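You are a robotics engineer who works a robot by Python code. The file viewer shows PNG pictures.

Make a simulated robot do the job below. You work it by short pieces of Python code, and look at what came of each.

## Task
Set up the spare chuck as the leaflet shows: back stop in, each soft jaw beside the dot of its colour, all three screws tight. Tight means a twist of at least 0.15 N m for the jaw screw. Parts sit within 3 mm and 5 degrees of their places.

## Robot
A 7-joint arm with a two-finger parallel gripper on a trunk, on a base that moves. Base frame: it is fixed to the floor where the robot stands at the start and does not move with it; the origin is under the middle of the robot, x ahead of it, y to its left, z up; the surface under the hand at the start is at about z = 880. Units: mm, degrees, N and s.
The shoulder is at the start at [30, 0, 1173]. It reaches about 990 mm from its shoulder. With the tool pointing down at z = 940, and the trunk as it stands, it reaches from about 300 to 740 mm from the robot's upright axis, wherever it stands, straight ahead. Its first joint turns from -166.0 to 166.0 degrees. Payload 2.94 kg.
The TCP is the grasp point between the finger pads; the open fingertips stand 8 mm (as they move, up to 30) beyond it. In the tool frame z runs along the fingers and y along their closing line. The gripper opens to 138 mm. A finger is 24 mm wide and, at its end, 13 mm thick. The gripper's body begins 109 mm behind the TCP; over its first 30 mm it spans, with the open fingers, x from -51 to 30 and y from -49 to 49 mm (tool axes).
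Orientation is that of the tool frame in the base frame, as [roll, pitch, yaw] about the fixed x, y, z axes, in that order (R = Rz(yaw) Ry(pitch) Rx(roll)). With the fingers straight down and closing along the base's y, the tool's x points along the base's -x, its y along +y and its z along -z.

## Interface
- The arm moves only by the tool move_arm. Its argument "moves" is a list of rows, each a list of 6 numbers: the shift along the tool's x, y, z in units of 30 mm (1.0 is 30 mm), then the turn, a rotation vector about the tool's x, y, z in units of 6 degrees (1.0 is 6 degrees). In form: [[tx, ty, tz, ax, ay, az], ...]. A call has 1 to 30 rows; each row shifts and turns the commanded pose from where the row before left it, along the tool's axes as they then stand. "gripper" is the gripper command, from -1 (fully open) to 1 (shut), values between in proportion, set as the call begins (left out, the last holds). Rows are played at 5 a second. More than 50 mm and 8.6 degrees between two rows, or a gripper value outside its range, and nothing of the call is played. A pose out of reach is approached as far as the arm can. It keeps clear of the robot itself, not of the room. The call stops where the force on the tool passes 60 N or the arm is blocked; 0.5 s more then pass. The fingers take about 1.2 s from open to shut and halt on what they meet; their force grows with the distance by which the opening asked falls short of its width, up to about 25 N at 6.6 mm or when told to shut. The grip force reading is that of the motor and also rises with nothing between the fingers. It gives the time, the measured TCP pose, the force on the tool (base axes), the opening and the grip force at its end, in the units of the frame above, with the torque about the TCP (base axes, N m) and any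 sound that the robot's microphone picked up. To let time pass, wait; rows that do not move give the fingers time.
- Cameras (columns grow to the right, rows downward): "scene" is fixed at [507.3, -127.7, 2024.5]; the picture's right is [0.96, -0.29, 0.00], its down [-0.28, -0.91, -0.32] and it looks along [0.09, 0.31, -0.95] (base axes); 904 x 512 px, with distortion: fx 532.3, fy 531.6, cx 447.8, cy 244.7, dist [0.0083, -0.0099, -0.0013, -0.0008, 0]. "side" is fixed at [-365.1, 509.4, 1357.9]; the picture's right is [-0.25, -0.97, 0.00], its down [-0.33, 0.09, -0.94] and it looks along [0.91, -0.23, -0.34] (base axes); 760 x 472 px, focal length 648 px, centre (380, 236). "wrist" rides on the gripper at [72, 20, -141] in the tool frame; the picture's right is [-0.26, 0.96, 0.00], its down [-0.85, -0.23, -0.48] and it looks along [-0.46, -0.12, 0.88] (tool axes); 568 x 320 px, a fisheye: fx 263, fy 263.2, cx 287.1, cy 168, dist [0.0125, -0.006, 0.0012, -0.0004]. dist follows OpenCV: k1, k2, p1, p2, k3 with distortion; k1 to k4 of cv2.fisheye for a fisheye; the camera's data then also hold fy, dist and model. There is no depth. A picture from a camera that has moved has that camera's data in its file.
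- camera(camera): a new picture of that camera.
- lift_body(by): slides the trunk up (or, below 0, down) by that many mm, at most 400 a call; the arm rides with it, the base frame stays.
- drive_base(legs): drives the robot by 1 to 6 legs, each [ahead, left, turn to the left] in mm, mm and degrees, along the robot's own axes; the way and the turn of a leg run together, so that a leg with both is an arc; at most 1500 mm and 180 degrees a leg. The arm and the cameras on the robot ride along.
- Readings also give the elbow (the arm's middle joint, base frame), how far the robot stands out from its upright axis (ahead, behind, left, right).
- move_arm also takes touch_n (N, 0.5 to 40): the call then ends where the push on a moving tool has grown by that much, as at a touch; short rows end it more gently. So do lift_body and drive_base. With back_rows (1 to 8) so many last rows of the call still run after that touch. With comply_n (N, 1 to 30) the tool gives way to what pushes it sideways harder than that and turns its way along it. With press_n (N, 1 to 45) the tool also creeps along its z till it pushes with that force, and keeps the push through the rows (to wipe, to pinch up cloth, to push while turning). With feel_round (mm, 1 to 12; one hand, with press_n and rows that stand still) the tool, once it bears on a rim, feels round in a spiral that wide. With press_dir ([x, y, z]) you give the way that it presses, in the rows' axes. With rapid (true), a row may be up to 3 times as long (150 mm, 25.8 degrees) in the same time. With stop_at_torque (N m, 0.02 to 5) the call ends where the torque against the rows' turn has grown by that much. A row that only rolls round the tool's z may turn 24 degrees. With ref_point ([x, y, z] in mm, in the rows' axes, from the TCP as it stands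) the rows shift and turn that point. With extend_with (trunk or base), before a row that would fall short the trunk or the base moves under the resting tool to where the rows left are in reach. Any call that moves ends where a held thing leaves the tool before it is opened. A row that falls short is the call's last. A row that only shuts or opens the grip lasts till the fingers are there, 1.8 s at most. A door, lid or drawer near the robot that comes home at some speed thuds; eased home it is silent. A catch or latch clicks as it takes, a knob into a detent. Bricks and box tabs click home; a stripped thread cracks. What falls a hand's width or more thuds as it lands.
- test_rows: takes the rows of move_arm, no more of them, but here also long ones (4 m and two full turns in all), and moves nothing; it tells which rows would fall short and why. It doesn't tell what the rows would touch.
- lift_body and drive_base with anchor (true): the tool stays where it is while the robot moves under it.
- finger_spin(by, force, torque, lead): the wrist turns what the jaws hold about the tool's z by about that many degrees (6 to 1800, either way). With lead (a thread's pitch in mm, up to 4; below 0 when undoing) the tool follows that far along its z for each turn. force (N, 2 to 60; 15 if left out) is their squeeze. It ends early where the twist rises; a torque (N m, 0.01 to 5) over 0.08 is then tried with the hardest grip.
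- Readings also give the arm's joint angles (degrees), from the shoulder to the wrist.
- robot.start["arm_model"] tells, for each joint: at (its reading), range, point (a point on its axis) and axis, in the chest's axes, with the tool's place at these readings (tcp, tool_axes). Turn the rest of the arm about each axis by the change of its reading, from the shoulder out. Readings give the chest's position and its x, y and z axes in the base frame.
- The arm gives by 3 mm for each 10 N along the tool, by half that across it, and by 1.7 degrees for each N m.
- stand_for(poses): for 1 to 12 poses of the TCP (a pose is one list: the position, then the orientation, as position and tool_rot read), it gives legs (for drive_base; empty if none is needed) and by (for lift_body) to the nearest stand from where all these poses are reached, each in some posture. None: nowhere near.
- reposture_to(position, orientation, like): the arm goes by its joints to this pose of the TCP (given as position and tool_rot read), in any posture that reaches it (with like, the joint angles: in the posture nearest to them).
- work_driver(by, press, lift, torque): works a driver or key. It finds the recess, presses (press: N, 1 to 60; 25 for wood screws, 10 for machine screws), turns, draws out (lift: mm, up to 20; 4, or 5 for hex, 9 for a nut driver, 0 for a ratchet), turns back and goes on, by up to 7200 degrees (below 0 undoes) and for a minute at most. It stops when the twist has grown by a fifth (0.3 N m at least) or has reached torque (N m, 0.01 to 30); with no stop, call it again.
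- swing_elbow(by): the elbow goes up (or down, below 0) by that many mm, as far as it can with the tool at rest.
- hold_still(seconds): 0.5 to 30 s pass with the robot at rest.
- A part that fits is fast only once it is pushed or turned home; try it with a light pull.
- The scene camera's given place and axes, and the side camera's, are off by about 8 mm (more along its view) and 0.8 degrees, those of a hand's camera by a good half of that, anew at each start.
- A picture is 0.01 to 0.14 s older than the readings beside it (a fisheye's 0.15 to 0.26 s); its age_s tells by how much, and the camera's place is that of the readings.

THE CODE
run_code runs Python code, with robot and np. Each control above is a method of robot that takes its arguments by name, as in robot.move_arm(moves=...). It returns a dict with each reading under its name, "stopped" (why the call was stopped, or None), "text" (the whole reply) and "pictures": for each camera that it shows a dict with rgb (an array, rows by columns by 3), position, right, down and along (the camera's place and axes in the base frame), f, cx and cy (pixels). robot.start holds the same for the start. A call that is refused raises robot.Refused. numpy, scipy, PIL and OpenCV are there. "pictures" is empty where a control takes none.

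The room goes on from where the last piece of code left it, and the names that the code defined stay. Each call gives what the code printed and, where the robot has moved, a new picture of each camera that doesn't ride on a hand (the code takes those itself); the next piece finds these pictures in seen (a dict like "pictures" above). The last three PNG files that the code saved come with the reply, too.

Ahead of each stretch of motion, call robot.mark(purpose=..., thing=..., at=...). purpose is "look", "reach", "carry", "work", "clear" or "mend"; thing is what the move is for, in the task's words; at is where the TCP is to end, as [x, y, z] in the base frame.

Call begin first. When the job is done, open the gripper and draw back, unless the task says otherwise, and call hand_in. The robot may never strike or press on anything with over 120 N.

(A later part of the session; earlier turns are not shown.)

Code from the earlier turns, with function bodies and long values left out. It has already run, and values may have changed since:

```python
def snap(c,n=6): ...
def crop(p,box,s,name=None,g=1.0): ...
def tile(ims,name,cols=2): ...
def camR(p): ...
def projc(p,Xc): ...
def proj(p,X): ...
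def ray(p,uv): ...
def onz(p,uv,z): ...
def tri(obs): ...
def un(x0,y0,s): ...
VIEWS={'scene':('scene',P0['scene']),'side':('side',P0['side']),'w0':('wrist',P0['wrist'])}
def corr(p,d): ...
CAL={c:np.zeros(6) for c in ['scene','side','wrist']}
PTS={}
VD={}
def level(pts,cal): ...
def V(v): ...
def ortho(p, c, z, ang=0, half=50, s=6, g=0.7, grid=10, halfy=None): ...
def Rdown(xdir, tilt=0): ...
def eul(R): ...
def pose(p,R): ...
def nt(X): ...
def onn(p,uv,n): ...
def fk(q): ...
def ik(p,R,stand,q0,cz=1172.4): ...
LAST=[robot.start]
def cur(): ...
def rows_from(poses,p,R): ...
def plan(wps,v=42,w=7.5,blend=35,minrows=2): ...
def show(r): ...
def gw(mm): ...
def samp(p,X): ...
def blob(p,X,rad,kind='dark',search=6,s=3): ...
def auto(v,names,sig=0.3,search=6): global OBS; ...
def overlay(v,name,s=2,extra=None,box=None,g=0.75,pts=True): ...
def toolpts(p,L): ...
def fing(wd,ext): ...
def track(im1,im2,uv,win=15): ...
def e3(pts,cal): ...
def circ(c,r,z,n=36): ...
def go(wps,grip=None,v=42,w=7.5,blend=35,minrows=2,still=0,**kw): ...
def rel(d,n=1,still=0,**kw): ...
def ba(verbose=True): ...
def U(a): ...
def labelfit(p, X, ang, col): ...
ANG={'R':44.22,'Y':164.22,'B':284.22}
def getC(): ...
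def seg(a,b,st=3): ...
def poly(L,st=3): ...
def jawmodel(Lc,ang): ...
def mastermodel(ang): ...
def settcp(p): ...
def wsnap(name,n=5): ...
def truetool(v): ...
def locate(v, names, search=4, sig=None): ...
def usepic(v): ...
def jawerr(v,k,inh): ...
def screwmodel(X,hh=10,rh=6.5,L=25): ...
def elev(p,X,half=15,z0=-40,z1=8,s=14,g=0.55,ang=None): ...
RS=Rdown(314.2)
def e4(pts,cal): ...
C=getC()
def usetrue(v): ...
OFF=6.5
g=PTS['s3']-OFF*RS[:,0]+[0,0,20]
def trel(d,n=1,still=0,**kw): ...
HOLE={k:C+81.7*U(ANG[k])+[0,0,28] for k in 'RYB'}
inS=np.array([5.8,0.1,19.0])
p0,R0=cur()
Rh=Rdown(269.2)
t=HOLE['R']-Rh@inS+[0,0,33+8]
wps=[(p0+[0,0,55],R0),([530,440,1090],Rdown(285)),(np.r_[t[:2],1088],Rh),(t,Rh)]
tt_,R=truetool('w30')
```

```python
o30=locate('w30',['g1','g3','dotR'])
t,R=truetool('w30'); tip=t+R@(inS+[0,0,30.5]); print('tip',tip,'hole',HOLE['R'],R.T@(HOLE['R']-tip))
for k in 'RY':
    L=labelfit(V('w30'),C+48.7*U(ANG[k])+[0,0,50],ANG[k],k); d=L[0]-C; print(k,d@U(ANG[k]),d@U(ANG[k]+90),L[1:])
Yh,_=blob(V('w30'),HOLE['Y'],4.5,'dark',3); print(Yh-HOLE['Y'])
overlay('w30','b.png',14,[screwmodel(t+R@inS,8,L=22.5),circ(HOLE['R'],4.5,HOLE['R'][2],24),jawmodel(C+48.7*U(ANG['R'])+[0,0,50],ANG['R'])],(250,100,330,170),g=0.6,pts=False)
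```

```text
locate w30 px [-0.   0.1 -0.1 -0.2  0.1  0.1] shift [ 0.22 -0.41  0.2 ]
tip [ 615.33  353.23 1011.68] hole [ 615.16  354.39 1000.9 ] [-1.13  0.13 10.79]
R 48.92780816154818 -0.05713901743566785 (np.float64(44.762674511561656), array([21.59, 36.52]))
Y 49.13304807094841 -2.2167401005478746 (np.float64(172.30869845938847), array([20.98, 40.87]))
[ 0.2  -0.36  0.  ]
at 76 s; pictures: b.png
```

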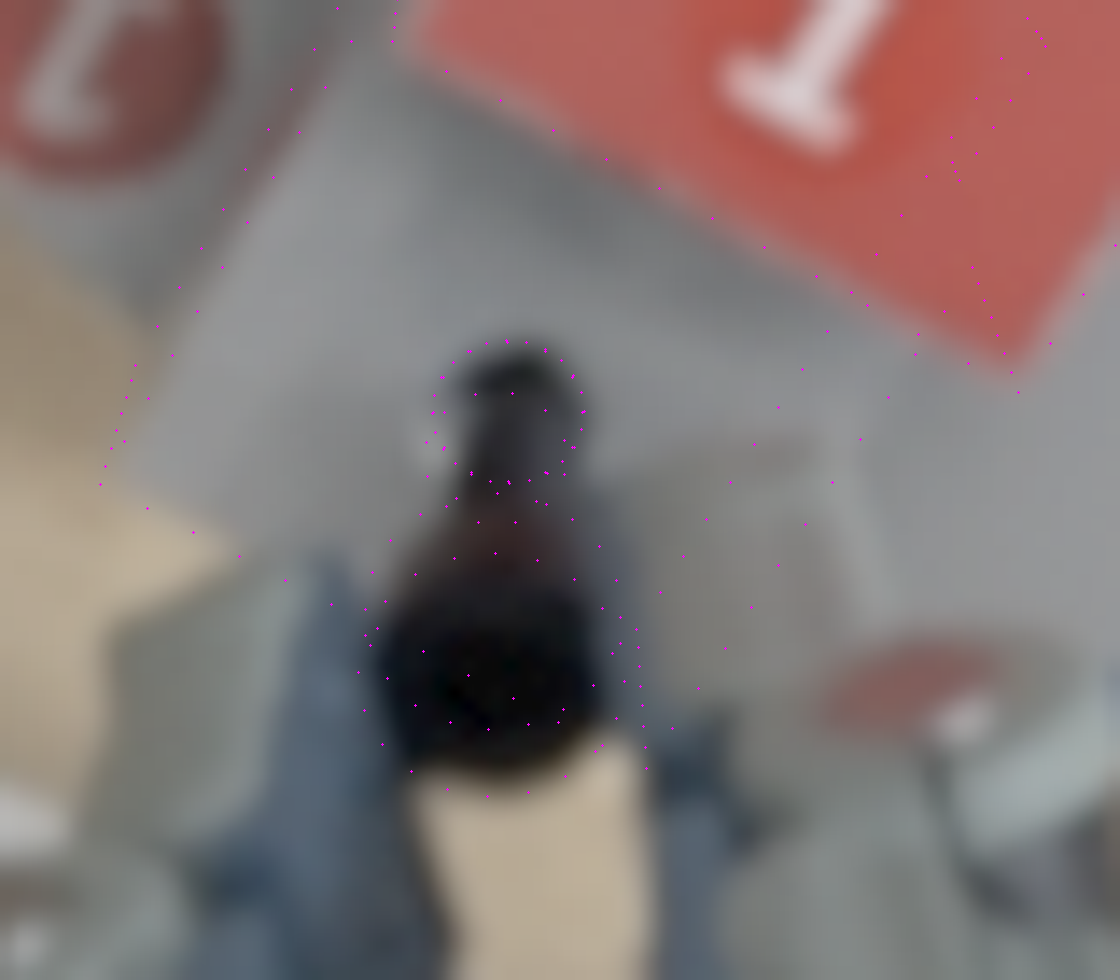

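```python
usetrue('w30'); p0,R0=cur(); tt0=HOLE['R']-Rh@inS
rows=rows_from([(np.r_[tt0[:2],p0[2]-z],Rh) for z in (3,6,8.5,11,13.5,17,21,25,28,30,32,34,36)],p0,R0)
show(robot.move_arm(moves=rows,touch_n=4))
def screwlook(v,k,names,box):
    wsnap(v); locate(v,names); t,R=truetool(v); print('tcp',t,'hole in tool',R.T@(HOLE[k]-t))
    VIEWS['s'+v]=('side',snap('side'))
    tile([overlay(v,None,9,[circ(HOLE[k],4.5,HOLE[k][2],24)],(250,100,330,170),g=0.5,pts=False),overlay('s'+v,None,10,[circ(HOLE[k],4.5,HOLE[k][2],12)],box,g=0.55,pts=False)],'b.png')
BOX={'R':(298,200,370,263),'Y':(337,225,409,288),'B':(382,200,454,263)}
screwlook('w31','R',['g1','g3','dotR'],BOX['R'])
```

```text
time_s: 78.4 | position: [614.6, 360.6, 1031.3] | tool_rot: [-179.8, 0.1, -91.1] | ft_force: [1.1, -1.4, -0.3] | ft_torque: [-0.01, -0.03, -0.03] | gripper_width: 13.2 | finger_force: 24.8 | joint angles: [33.7, 52.9, 77.3, 100.9, -54.5, 73.4, 12.5] | joints allow a turn about the tool's z of: [250.0, -190.0] | chest position: [351.7, -84.5, 1173.9] | stopped in row 11: the force on the tool changed by as much as was asked; the commanded pose now lies on the row's line, as far along as the tool got
w31 tcp by picture [ 615.19  361.51 1031.23] [-179.8     0.13  -91.11]
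locate w31 px [ 0.1  0.  -0.2 -0.2  0.   0.1] shift [ 0.43 -1.07  0.66]
tcp [ 615.62  360.44 1031.89] hole in tool [ 6.11  0.46 30.98]
at 78 s; pictures: scene, side, b.png
```

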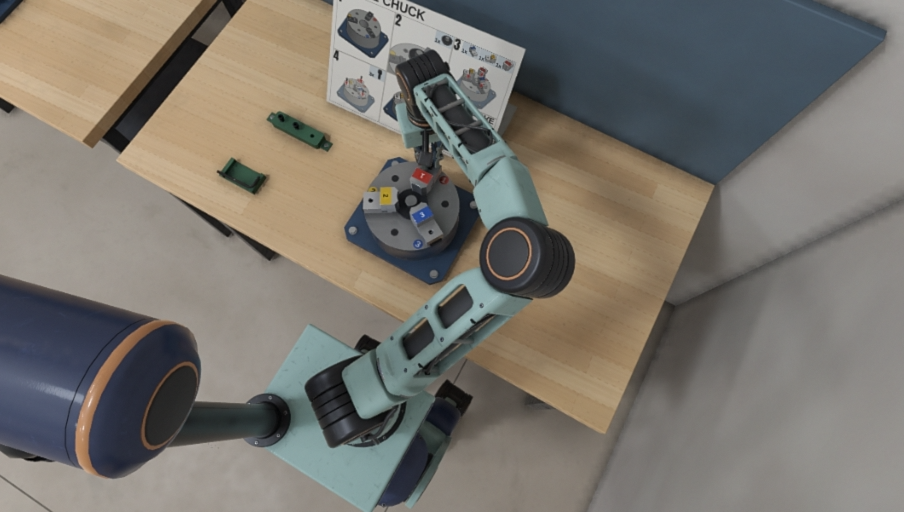

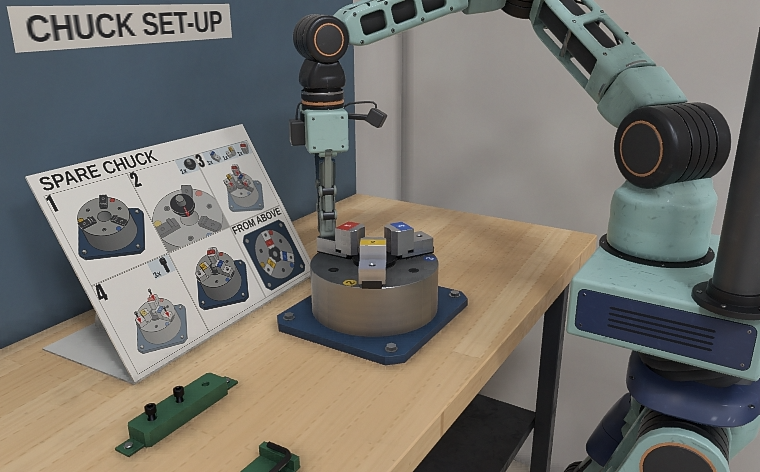

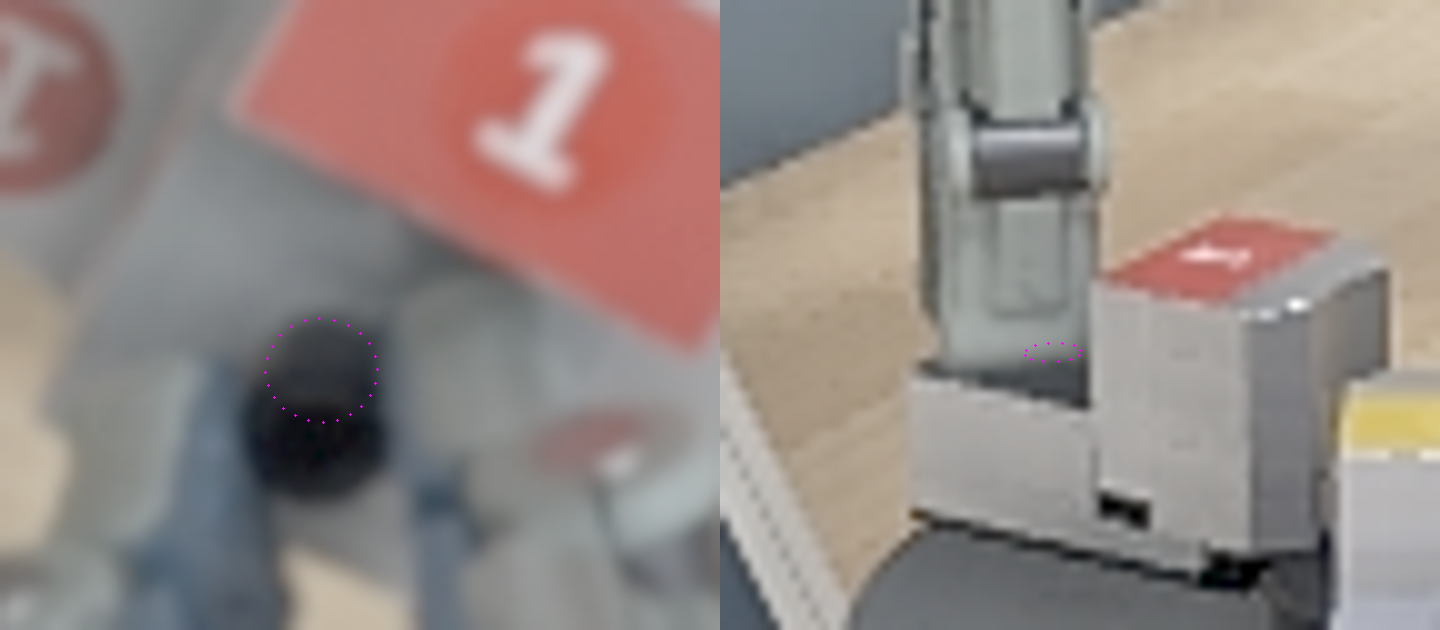

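```python
robot.mark(purpose='work',thing='jaw screw',at=[619,358,1030])
REF=[5.9,0,0]
try:
    r=show(robot.move_arm(moves=[[0,0,1/30,0,0,0]]+[[0,0,0,0,0,15/6]]*6,ref_point=REF,stop_at_torque=0.15))
    screwlook('w32','R',['g1','g3'],BOX['R']); overlay('w32','a.png',2)
except robot.Refused as ex: print('refused',ex)
```

```text
time_s: 80.2 | position: [622.1, 354.8, 1030.8] | tool_rot: [-179.9, 0.0, 178.6] | ft_force: [0.0, -0.6, 0.9] | ft_torque: [0.0, -0.04, 0.01] | gripper_width: 13.2 | finger_force: 25.2 | joint angles: [28.3, 40.1, 61.1, 101.2, -39.3, 63.1, 91.5] | joints allow a turn about the tool's z of: [160.0, -280.0] | chest position: [351.1, -83.8, 1174.3]
w32 tcp by picture [ 620.96  355.54 1031.77] [-179.88   -0.06  178.67]
locate w32 px [ 0.1 -0.1 -0.2  0. ] shift [-1.03 -0.39  0.23]
tcp [ 619.93  355.15 1031.99] hole in tool [ 4.71 -0.79 31.1 ]
at 80 s; pictures: scene, side, b.png, a.png
```

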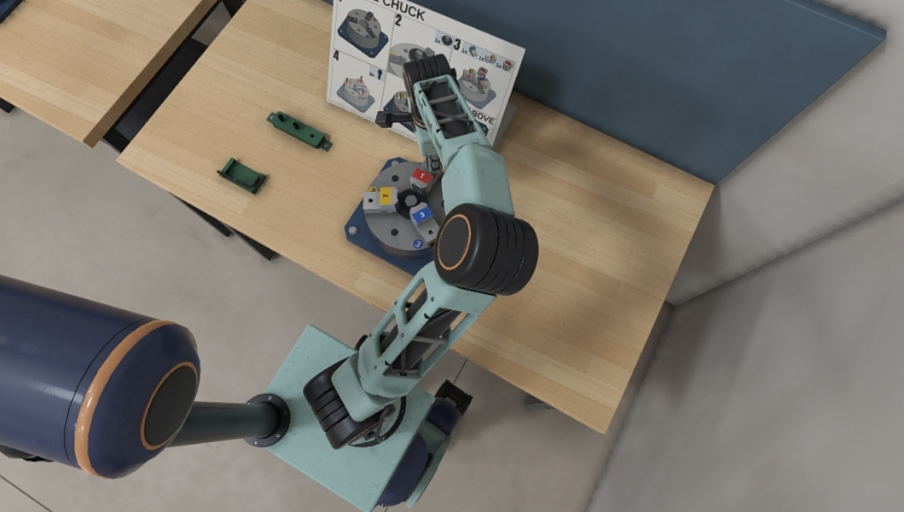

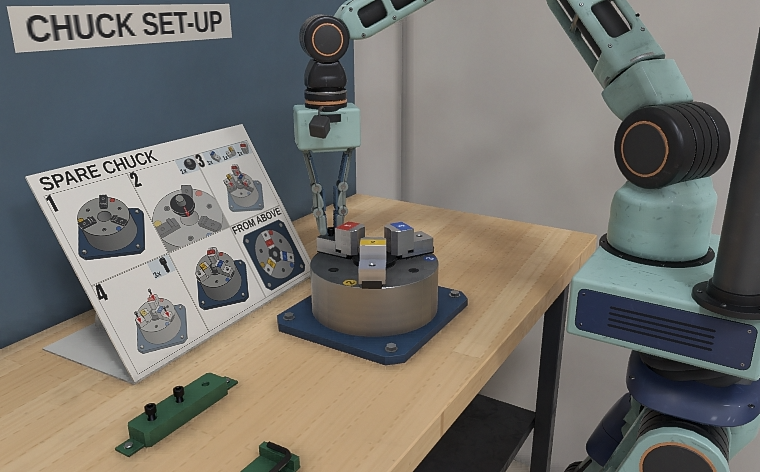

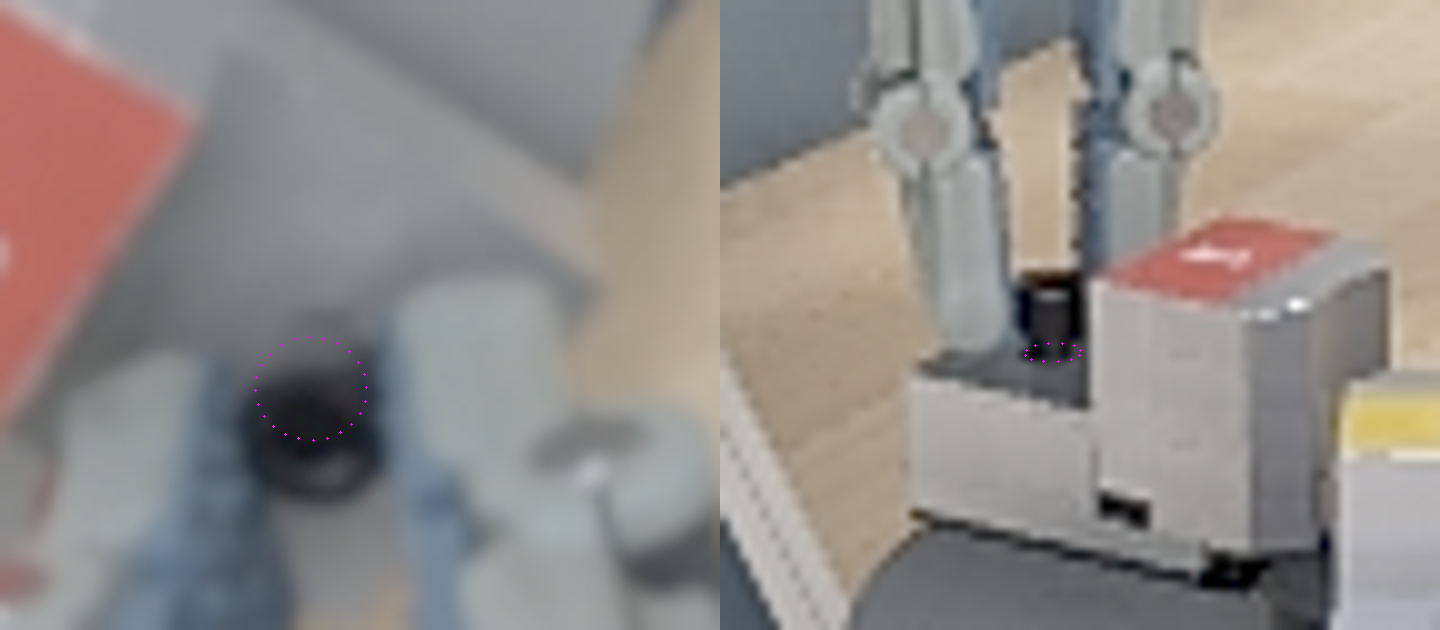

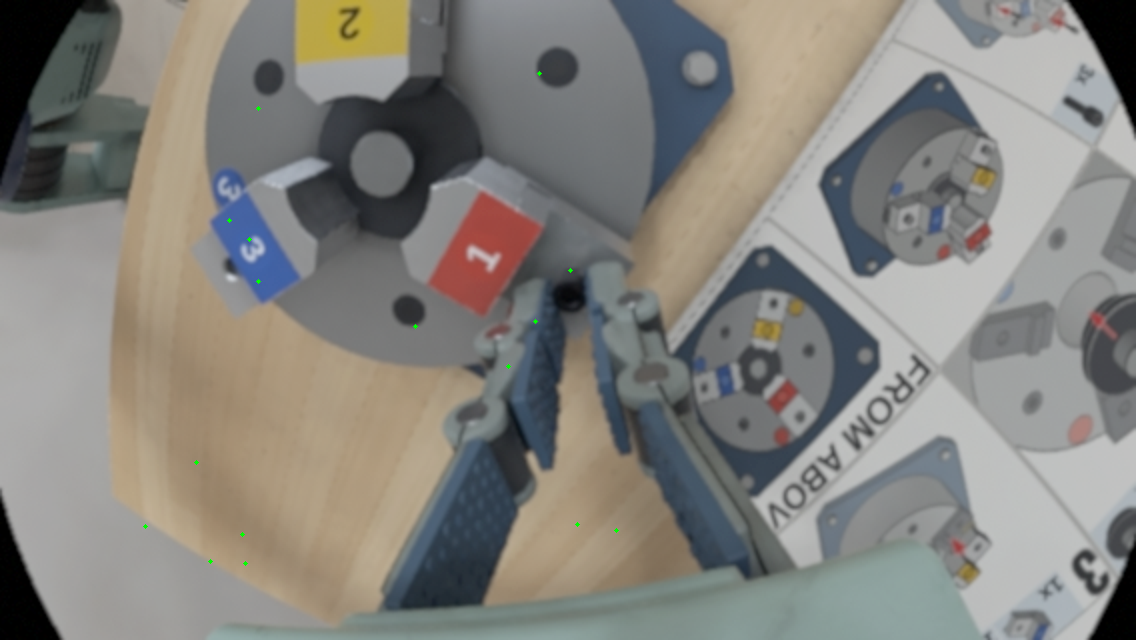

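```python
def headtop(k,n=4):
    p=corr(snap('side',n),CAL['side']); zs=np.arange(4,20,0.1)
    d=HOLE[k]-p['position']; d[2]=0; d/=np.linalg.norm(d); rg=np.array([d[1],-d[0],0])
    pr=np.mean([samp(p,HOLE[k]+o*rg+zs[:,None]*np.array([0,0,1])).mean(1) for o in (-2,-1,0,1,2)],0)
    th=(pr[-15:].mean()+pr.min())/2; i=np.nonzero(pr<th)[0].max(); return round(float(zs[i]),1)
def brief(r,tag=''):
    LAST[0]=r; print(tag,r['time_s'],r['position'],r['tool_rot'],'F',r['ft_force'],'T',r['ft_torque'],'w',r['gripper_width'],r['finger_force'],r['stopped'] or '',[l for l in r['text'].split('\n') if 'sound' in l or 'heard' in l]); return r
Z=[0.]*6
def back(deg=90,dz=0,dx=0):
    n=int(np.ceil(deg/23))
    rows=[Z]+([[dx/30,0,dz/30,0,0,0]] if dz or dx else [])+[[0,0,0,0,0,-deg/n/6]]*n
    return brief(robot.move_arm(moves=rows,gripper=gw(18.6),ref_point=REF),'back')
def fwd(deg=90,dz=0,tq=0.12,step=18):
    n=int(np.ceil(deg/step))
    rows=[Z]+([[0,0,dz/30,0,0,0]] if dz else [])+[[0,0,0,0,0,deg/n/6]]*n
    return brief(robot.move_arm(moves=rows,gripper=1,ref_point=REF,stop_at_torque=tq),'turn')
print('top',headtop('R'))
for i in range(3):
    r=back(dz=-0.6)
    if r['stopped'] or np.linalg.norm(r['ft_force'])>6: break
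    r=fwd(dz=0.6); print('top',headtop('R'))
    if r['stopped'] or np.linalg.norm(r['ft_force'])>12: break
VIEWS['sx']=('side',snap('side')); overlay('sx','b.png',14,[circ(HOLE['R'],4.5,HOLE['R'][2],12)],BOX['R'],g=0.55,pts=False)
```

```text
top 13.7
Traceback (most recent call last):
  File "code54", line 20, in <module>
    r=back(dz=-0.6)
  File "code54", line 13, in back
    return brief(robot.move_arm(moves=rows,gripper=gw(18.6),ref_point=REF),'back')
                 ~~~~~~~~~~~~~~^^^^^^^^^^^^^^^^^^^^^^^^^^^^^^^^^^^^^^^^^^^
Refused: row 3 steps farther than a row can; nothing moved
at 80 s; pictures: scene, side
```

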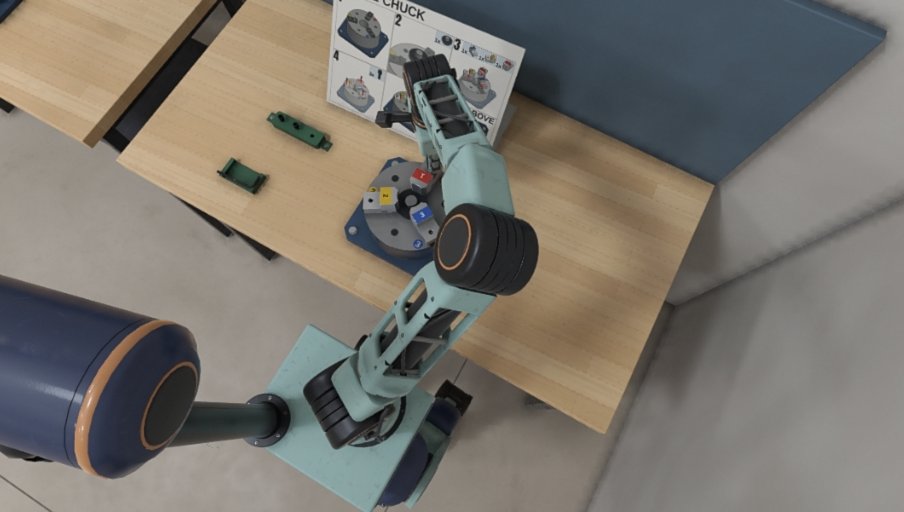

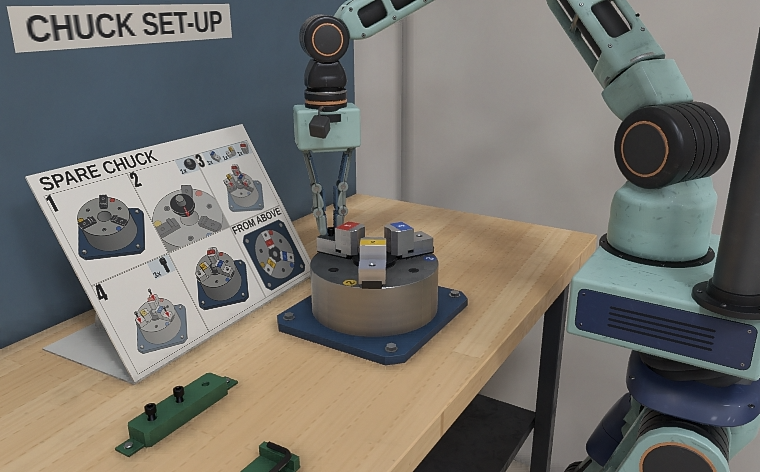

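```python
def roll(deg,dz,tq,grip,tag,steps=(18,15)):
    for step in steps:
        n=int(np.ceil(abs(deg)/step-1e-6))
        rows=[Z]+[[0,0,dz/30/n,0,0,deg/n/6]]*n
        try: return brief(robot.move_arm(moves=rows,gripper=grip,ref_point=REF,stop_at_torque=tq),tag+str(step))
        except robot.Refused as ex: print('refused',step)
    rows=[Z,[0,0,dz/30,0,0,0]]+[[0,0,0,0,0,deg/n/6]]*n
    return brief(robot.move_arm(moves=rows,gripper=grip,ref_point=REF,stop_at_torque=tq),tag)
def back(deg=90,dz=0): return roll(-deg,dz,0.2,gw(18.6),'back')
def fwd(deg=90,dz=0,tq=0.12): return roll(deg,dz,tq,1,'turn')
for i in range(3):
    r=back(dz=-0.5)
    if r['stopped'] or np.linalg.norm(r['ft_force'])>6: break
    r=fwd(dz=0.6); print('top',headtop('R'))
    if r['stopped'] or np.linalg.norm(r['ft_force'])>12: break
VIEWS['sx']=('side',snap('side')); overlay('sx','b.png',14,[circ(HOLE['R'],4.5,HOLE['R'][2],12)],BOX['R'],g=0.55,pts=False)
```

```text
back18 82.1 [615.5, 361.8, 1029.8] [-180.0, -0.1, -90.8] F [-0.8, -0.5, -0.3] T [0.04, 0.01, 0.0] w 17.8 0.0  []
turn18 84.2 [621.0, 355.4, 1030.2] [-179.6, 0.1, 178.6] F [2.2, -3.4, -0.1] T [-0.05, -0.04, 0.01] w 13.1 25.1  []
top 13.6
back18 86.1 [613.5, 361.5, 1031.0] [-179.8, -0.2, -91.0] F [0.3, 0.4, 1.1] T [-0.05, -0.02, 0.04] w 18.7 0.0  []
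turn18 87.9 [619.8, 354.3, 1029.3] [-179.7, 0.2, 178.5] F [1.9, -1.9, -0.2] T [0.01, -0.04, 0.03] w 13.2 24.9  []
top 13.5
back18 89.8 [613.9, 361.2, 1031.7] [-179.9, 0.2, -90.9] F [0.2, 0.0, 0.7] T [0.0, 0.01, -0.05] w 18.1 0.0  []
turn18 91.9 [621.4, 353.7, 1030.6] [-179.8, 0.1, 178.8] F [2.7, -2.1, 0.2] T [-0.03, -0.03, 0.04] w 13.1 24.3  []
top 13.0
at 92 s; pictures: scene, side, b.png
```

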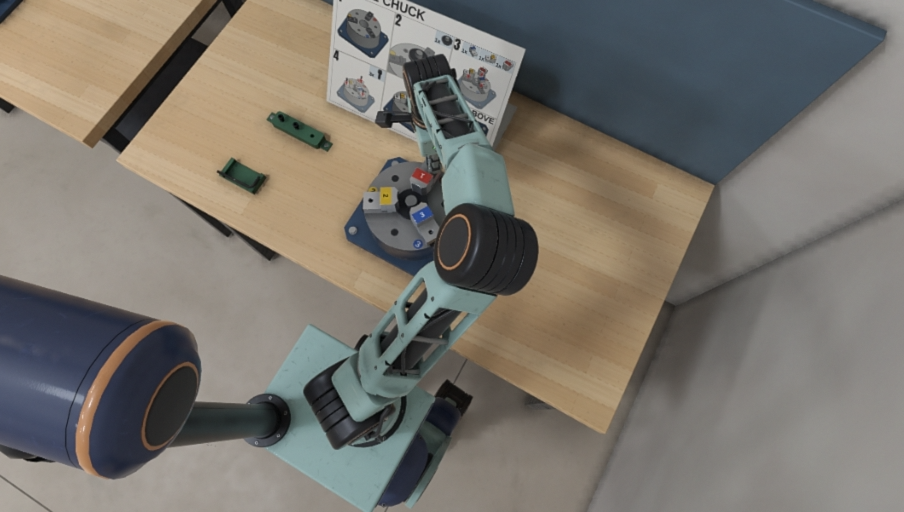

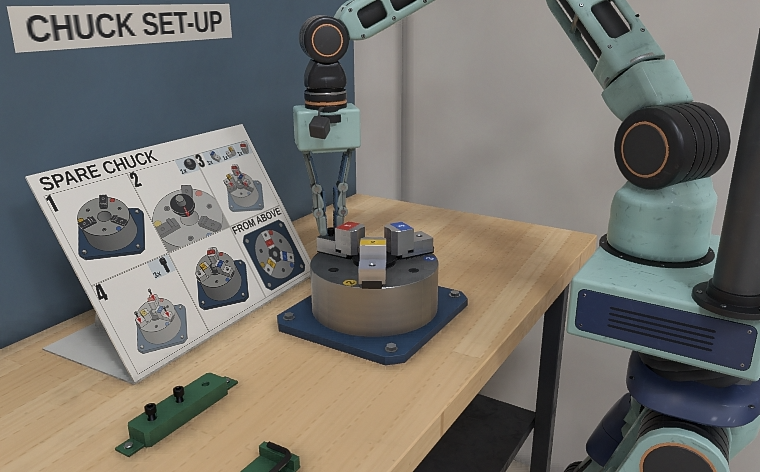

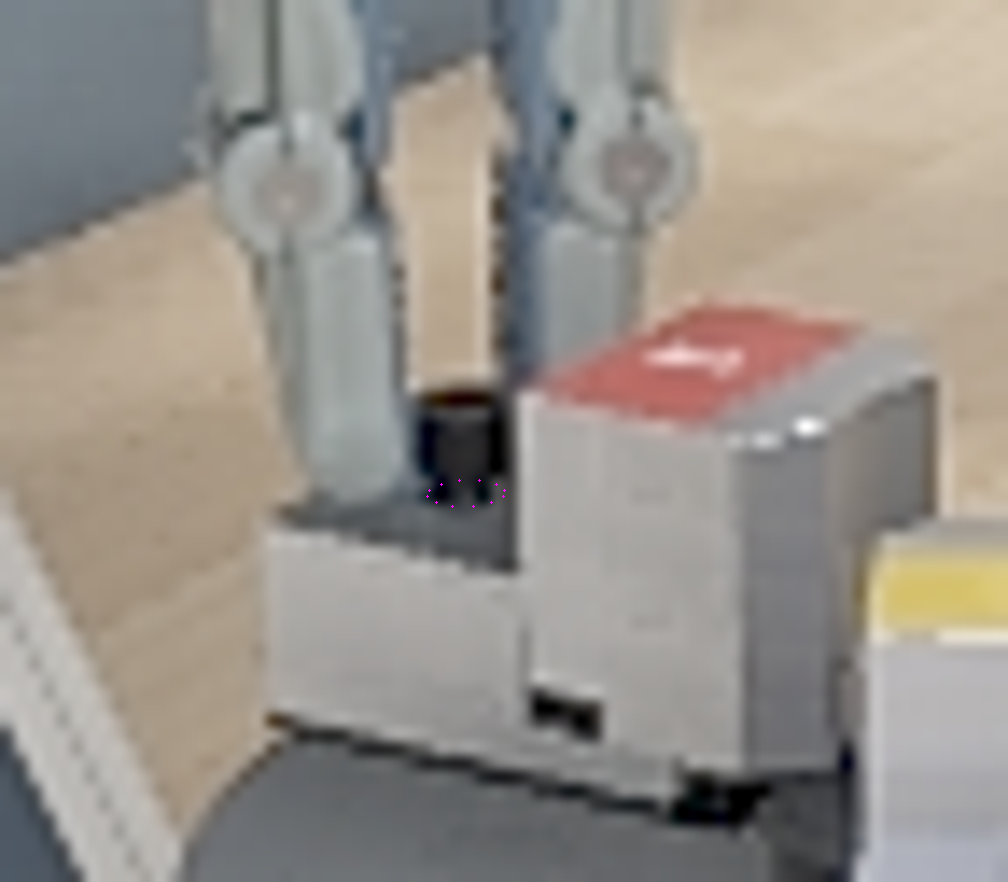

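```python
def rundown(k,n,dzb=-0.17,top=True):
    for i in range(n):
        r=back(dz=dzb)
        if r['stopped'] or np.linalg.norm(r['ft_force'])>5: return r
        r=fwd(dz=0.31)
        if top: print('top',headtop(k))
        if r['stopped'] or np.linalg.norm(r['ft_force'])>12 or r['gripper_width']<12: return r
rundown('R',11)
VIEWS['sx']=('side',snap('side')); overlay('sx','b.png',14,[circ(HOLE['R'],4.5,HOLE['R'][2],12)],BOX['R'],g=0.55,pts=False)
```

```text
back18 93.8 [614.0, 360.1, 1030.8] [-179.9, -0.1, -91.0] F [0.0, 0.9, -0.8] T [0.02, 0.06, -0.04] w 18.8 0.0  []
turn18 95.9 [621.5, 355.3, 1030.3] [-179.9, 0.0, 178.5] F [1.6, -1.0, 2.9] T [0.06, -0.03, 0.0] w 13.2 25.3  []
top 12.5
back18 97.8 [615.4, 360.0, 1030.9] [-179.9, -0.1, -90.9] F [0.1, 0.2, -0.1] T [0.0, 0.0, -0.01] w 17.9 0.1  []
turn18 99.9 [619.6, 353.7, 1029.1] [-179.8, 0.0, 178.5] F [0.5, 0.6, 3.1] T [-0.02, 0.02, 0.02] w 13.1 24.7  []
top 12.1
back18 101.8 [614.5, 361.8, 1030.4] [-179.8, -0.1, -91.0] F [-0.2, 0.1, 0.2] T [0.0, 0.02, 0.02] w 18.5 0.1  []
turn18 103.6 [621.8, 354.6, 1029.6] [-179.7, 0.2, 178.8] F [1.3, -2.0, -0.2] T [0.01, -0.11, 0.04] w 13.3 25.0  []
top 12.0
back18 105.5 [615.4, 360.2, 1028.9] [-179.9, -0.1, -91.1] F [0.2, 0.2, 1.2] T [0.04, 0.01, -0.01] w 18.0 0.1  []
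turn18 107.7 [622.0, 355.3, 1028.8] [179.9, 0.3, 178.7] F [0.5, -1.0, -0.7] T [0.04, 0.01, -0.03] w 13.1 24.7 stopped in row 6: the torque grew by the amount asked; the commanded pose is now the measured one []
top 11.7
at 108 s; pictures: scene, side, b.png
```

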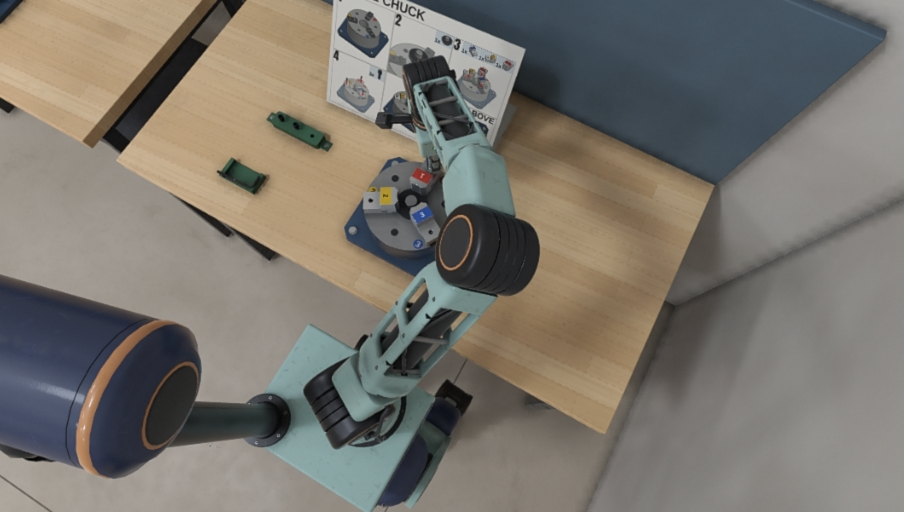

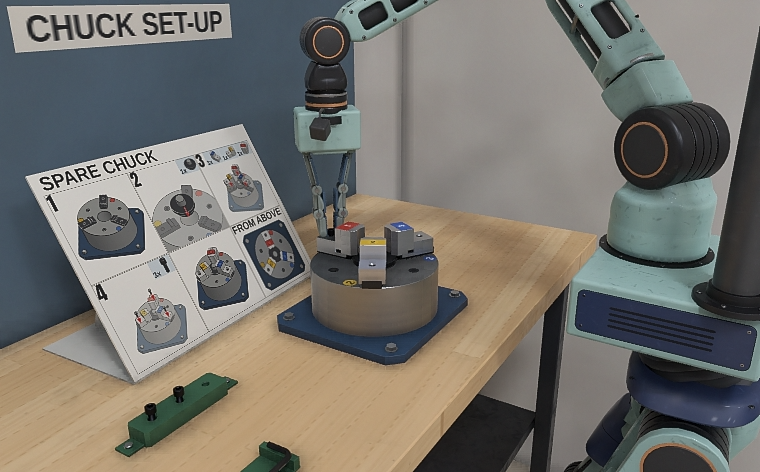

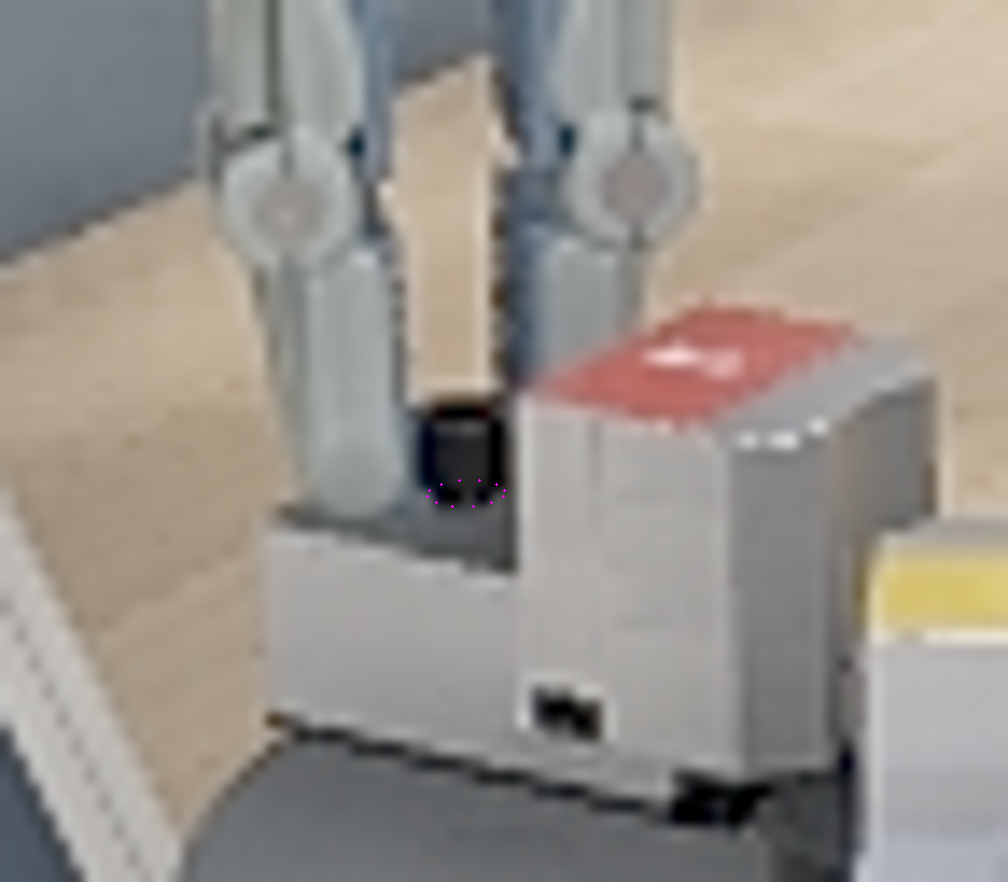

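```python
wsnap('w33'); locate('w33',['g1','g2','g3']); t,R=truetool('w33'); print('hole in tool',R.T@(HOLE['R']-t))
L=labelfit(V('w33'),C+48.7*U(ANG['R'])+[0,0,50],ANG['R'],'R'); d=L[0]-C; print(d@U(ANG['R']),d@U(ANG['R']+90),L[1:])
def fbox(wd,z):
    o=[]
    for s in (1,-1): o+=poly([(12,s*wd/2,z),(12,s*(wd/2+13),z),(-12,s*(wd/2+13),z),(-12,s*wd/2,z),(12,s*wd/2,z)],1.5)
    return np.array(o)
overlay('w33','a.png',11,[fbox(13.1,27.5)@R.T+t,screwmodel(HOLE['R']+[0,0,9.5],8,L=1),jawmodel(L[0],ANG['R'])],(220,95,330,185),g=0.55,pts=False)
tile([elev(V('sw32'),HOLE['R'],35,-10,35,10),elev(V('sx'),HOLE['R'],35,-10,35,10)],'b.png')
```

```text
w33 tcp by picture [ 621.25  354.33 1028.46] [179.96   0.14 178.92]
locate w33 px [ 0.   0.1 -0.1 -0.2  0.   0.1] shift [-0.06 -0.09  0.45]
hole in tool [ 6.09  0.02 28.  ]
48.83019738378876 0.25698434945109727 (np.float64(43.567076015531), array([21.66, 36.49]))
at 108 s; pictures: a.png, b.png
```

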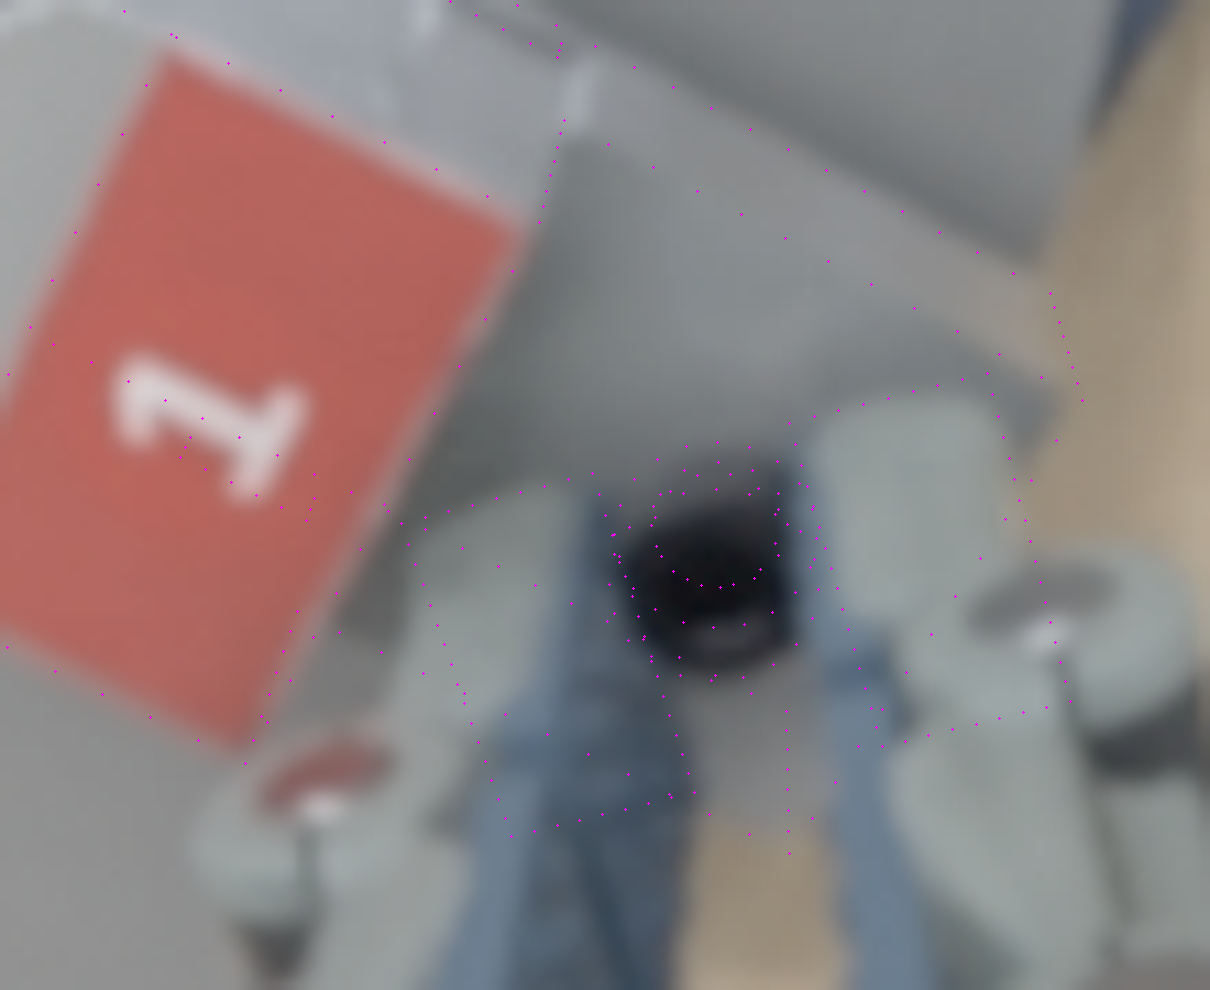

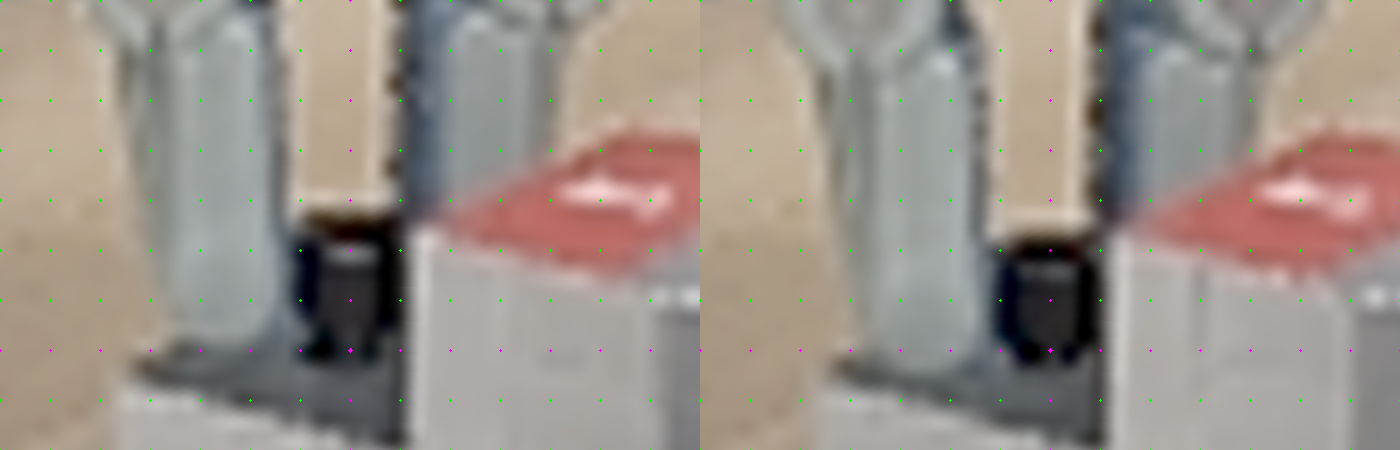

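```python
r=back(dz=-1.6); r=fwd(dz=0.3); print('top',headtop('R'))
if not r['stopped']: rundown('R',8,dzb=-0.31)
VIEWS['sx']=('side',snap('side')); elev(V('sx'),HOLE['R'],35,-10,35,12).save('b.png')
```

```text
back18 109.6 [614.5, 360.1, 1029.9] [-179.8, 0.0, -90.6] F [-0.6, 0.8, 0.1] T [0.01, 0.0, -0.03] w 18.8 0.1  []
turn18 111.7 [619.7, 354.5, 1029.4] [180.0, 0.1, 178.7] F [-1.0, 0.8, 0.8] T [-0.02, 0.03, 0.0] w 13.0 25.3  []
top 11.4
back18 113.6 [617.1, 361.5, 1028.8] [-179.9, 0.2, -91.0] F [0.1, 0.1, 0.4] T [-0.01, 0.0, 0.0] w 17.9 0.1  []
turn18 115.4 [620.9, 353.7, 1029.0] [-179.9, 0.0, 178.8] F [-1.2, -2.8, 2.9] T [-0.11, 0.08, 0.06] w 13.4 25.4  []
top 11.0
back18 118.2 [615.0, 361.1, 1029.1] [-179.9, 0.3, -91.0] F [0.1, 0.0, 0.4] T [-0.03, -0.06, 0.01] w 19.1 0.0  []
turn18 120.1 [619.8, 354.6, 1028.1] [180.0, 0.3, 178.8] F [-0.4, -0.1, 0.0] T [0.06, 0.04, 0.03] w 13.1 24.7  []
top 10.5
back18 122.1 [615.5, 361.3, 1028.8] [-179.8, 0.2, -91.0] F [-0.9, 0.6, -0.2] T [-0.02, 0.01, -0.01] w 18.3 0.1  []
turn18 123.9 [621.0, 354.5, 1028.9] [-179.9, 0.3, 178.8] F [0.4, -1.5, 0.7] T [0.05, 0.02, 0.01] w 13.1 24.5  []
top 10.3
back18 125.8 [615.9, 360.5, 1030.0] [-179.7, 0.3, -90.8] F [0.4, -0.7, 0.0] T [0.05, -0.01, 0.01] w 18.9 0.0  []
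turn18 127.9 [621.5, 354.9, 1029.5] [-179.8, 0.2, 178.9] F [-1.2, -2.3, -0.2] T [-0.07, 0.03, 0.03] w 13.4 25.1  []
top 10.2
back18 129.8 [614.8, 361.6, 1029.8] [-179.8, 0.0, -90.8] F [0.4, 0.5, 0.4] T [0.0, -0.03, 0.01] w 18.1 0.0  []
turn18 131.6 [620.7, 354.3, 1029.3] [-179.9, 0.0, 178.9] F [0.4, -2.3, 2.6] T [-0.03, 0.0, -0.01] w 13.2 24.8  []
top 9.9
back18 133.5 [615.9, 361.5, 1029.1] [-179.9, 0.3, -90.7] F [0.6, -0.4, -0.7] T [-0.01, 0.03, 0.01] w 18.4 0.0  []
turn18 135.6 [620.3, 354.7, 1028.2] [-179.9, 0.1, 178.7] F [-0.5, -2.5, 0.0] T [-0.04, -0.04, 0.05] w 13.4 25.1  []
top 9.7
back18 137.5 [614.7, 360.1, 1029.6] [-179.7, 0.0, -90.5] F [0.1, 0.1, -0.1] T [-0.02, 0.0, 0.0] w 17.7 0.1  []
turn18 139.3 [622.1, 354.6, 1028.4] [179.7, 0.7, 179.2] F [0.4, 1.0, 3.6] T [0.04, 0.01, 0.09] w 11.4 25.0  []
top 9.2
at 139 s; pictures: scene, side, b.png
```

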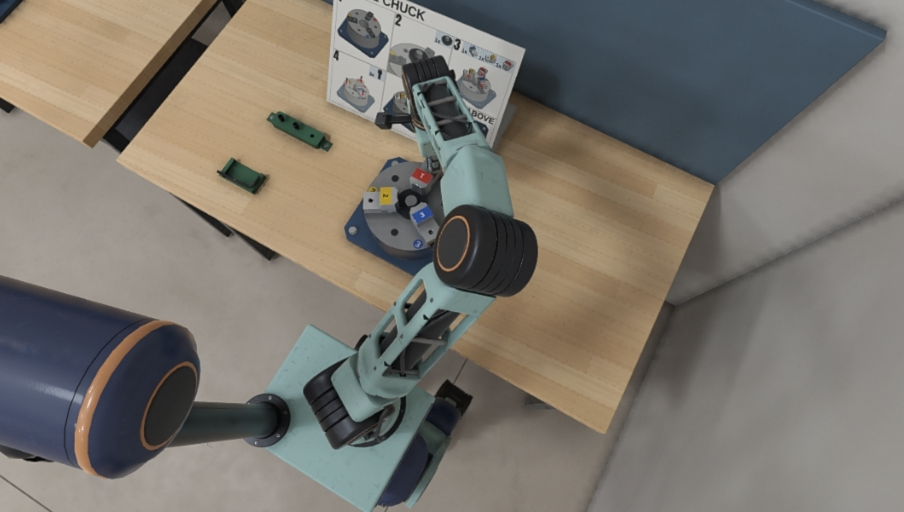

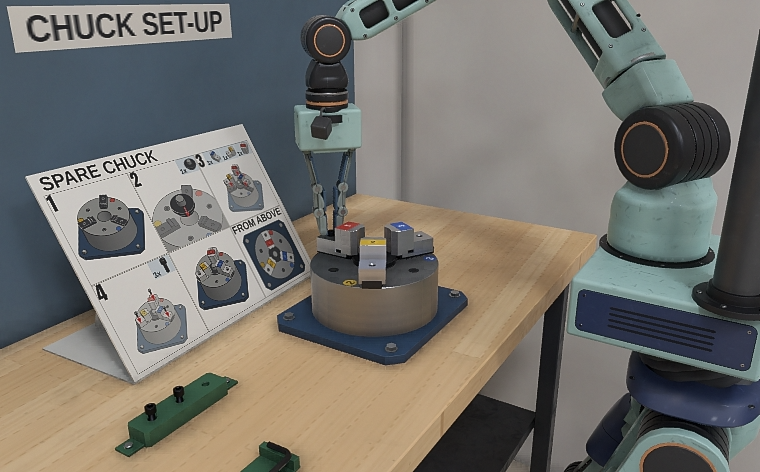

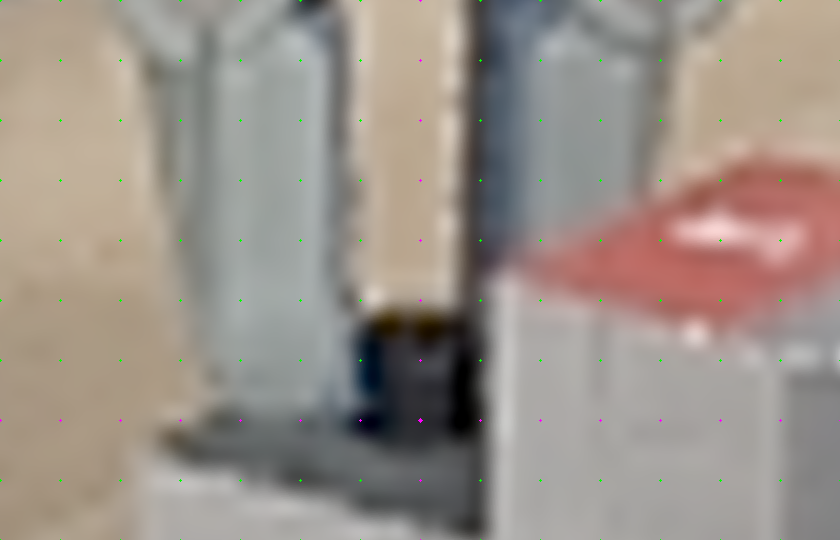

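```python
print(robot.hold_still(seconds=0.5)['text'])
wsnap('w34'); locate('w34',['g1','g2','g3']); t,R=truetool('w34'); print('hole in tool',R.T@(HOLE['R']-t))
overlay('w34','a.png',11,[fbox(11.4,27.5)@R.T+t,screwmodel(HOLE['R']+[0,0,8],8,L=0)],(220,95,330,185),g=0.55,pts=False)
```

```text
time_s: 139.8
position: [622.1, 354.6, 1028.4]
tool_rot: [179.7, 0.7, 179.1]
ft_force: [1.8, 1.6, 3.9]
mean force: [0.47, 1.32, 3.1]
ft_torque: [-0.01, 0.04, 0.04]
gripper_width: 11.4
finger_force: 24.7
joint angles: [28.4, 39.6, 61.0, 101.8, -39.6, 62.3, 91.5]
elbow: [597.9, 29.5, 1439.4]
trunk travel left (down, up): [-393.0, 60.0]
robot x, y, heading: [351.1, -84.4, 43.9]
stands out: [552.0, 283.0, 283.0, 283.0]
chest position: [351.1, -82.9, 1174.1]
chest axes: [[0.7209, 0.6931, 0.0001], [-0.6931, 0.7209, 0.0], [-0.0001, -0.0001, 1.0]]
w34 tcp by picture [ 620.08  354.28 1031.51] [179.76   0.54 178.98]
locate w34 px [-0.1  0.1 -0.  -0.   0.2 -0. ] shift [ 1.09 -0.13 -0.05]
hole in tool [ 6.32  0.01 30.5 ]
at 140 s; pictures: scene, side, a.png
```

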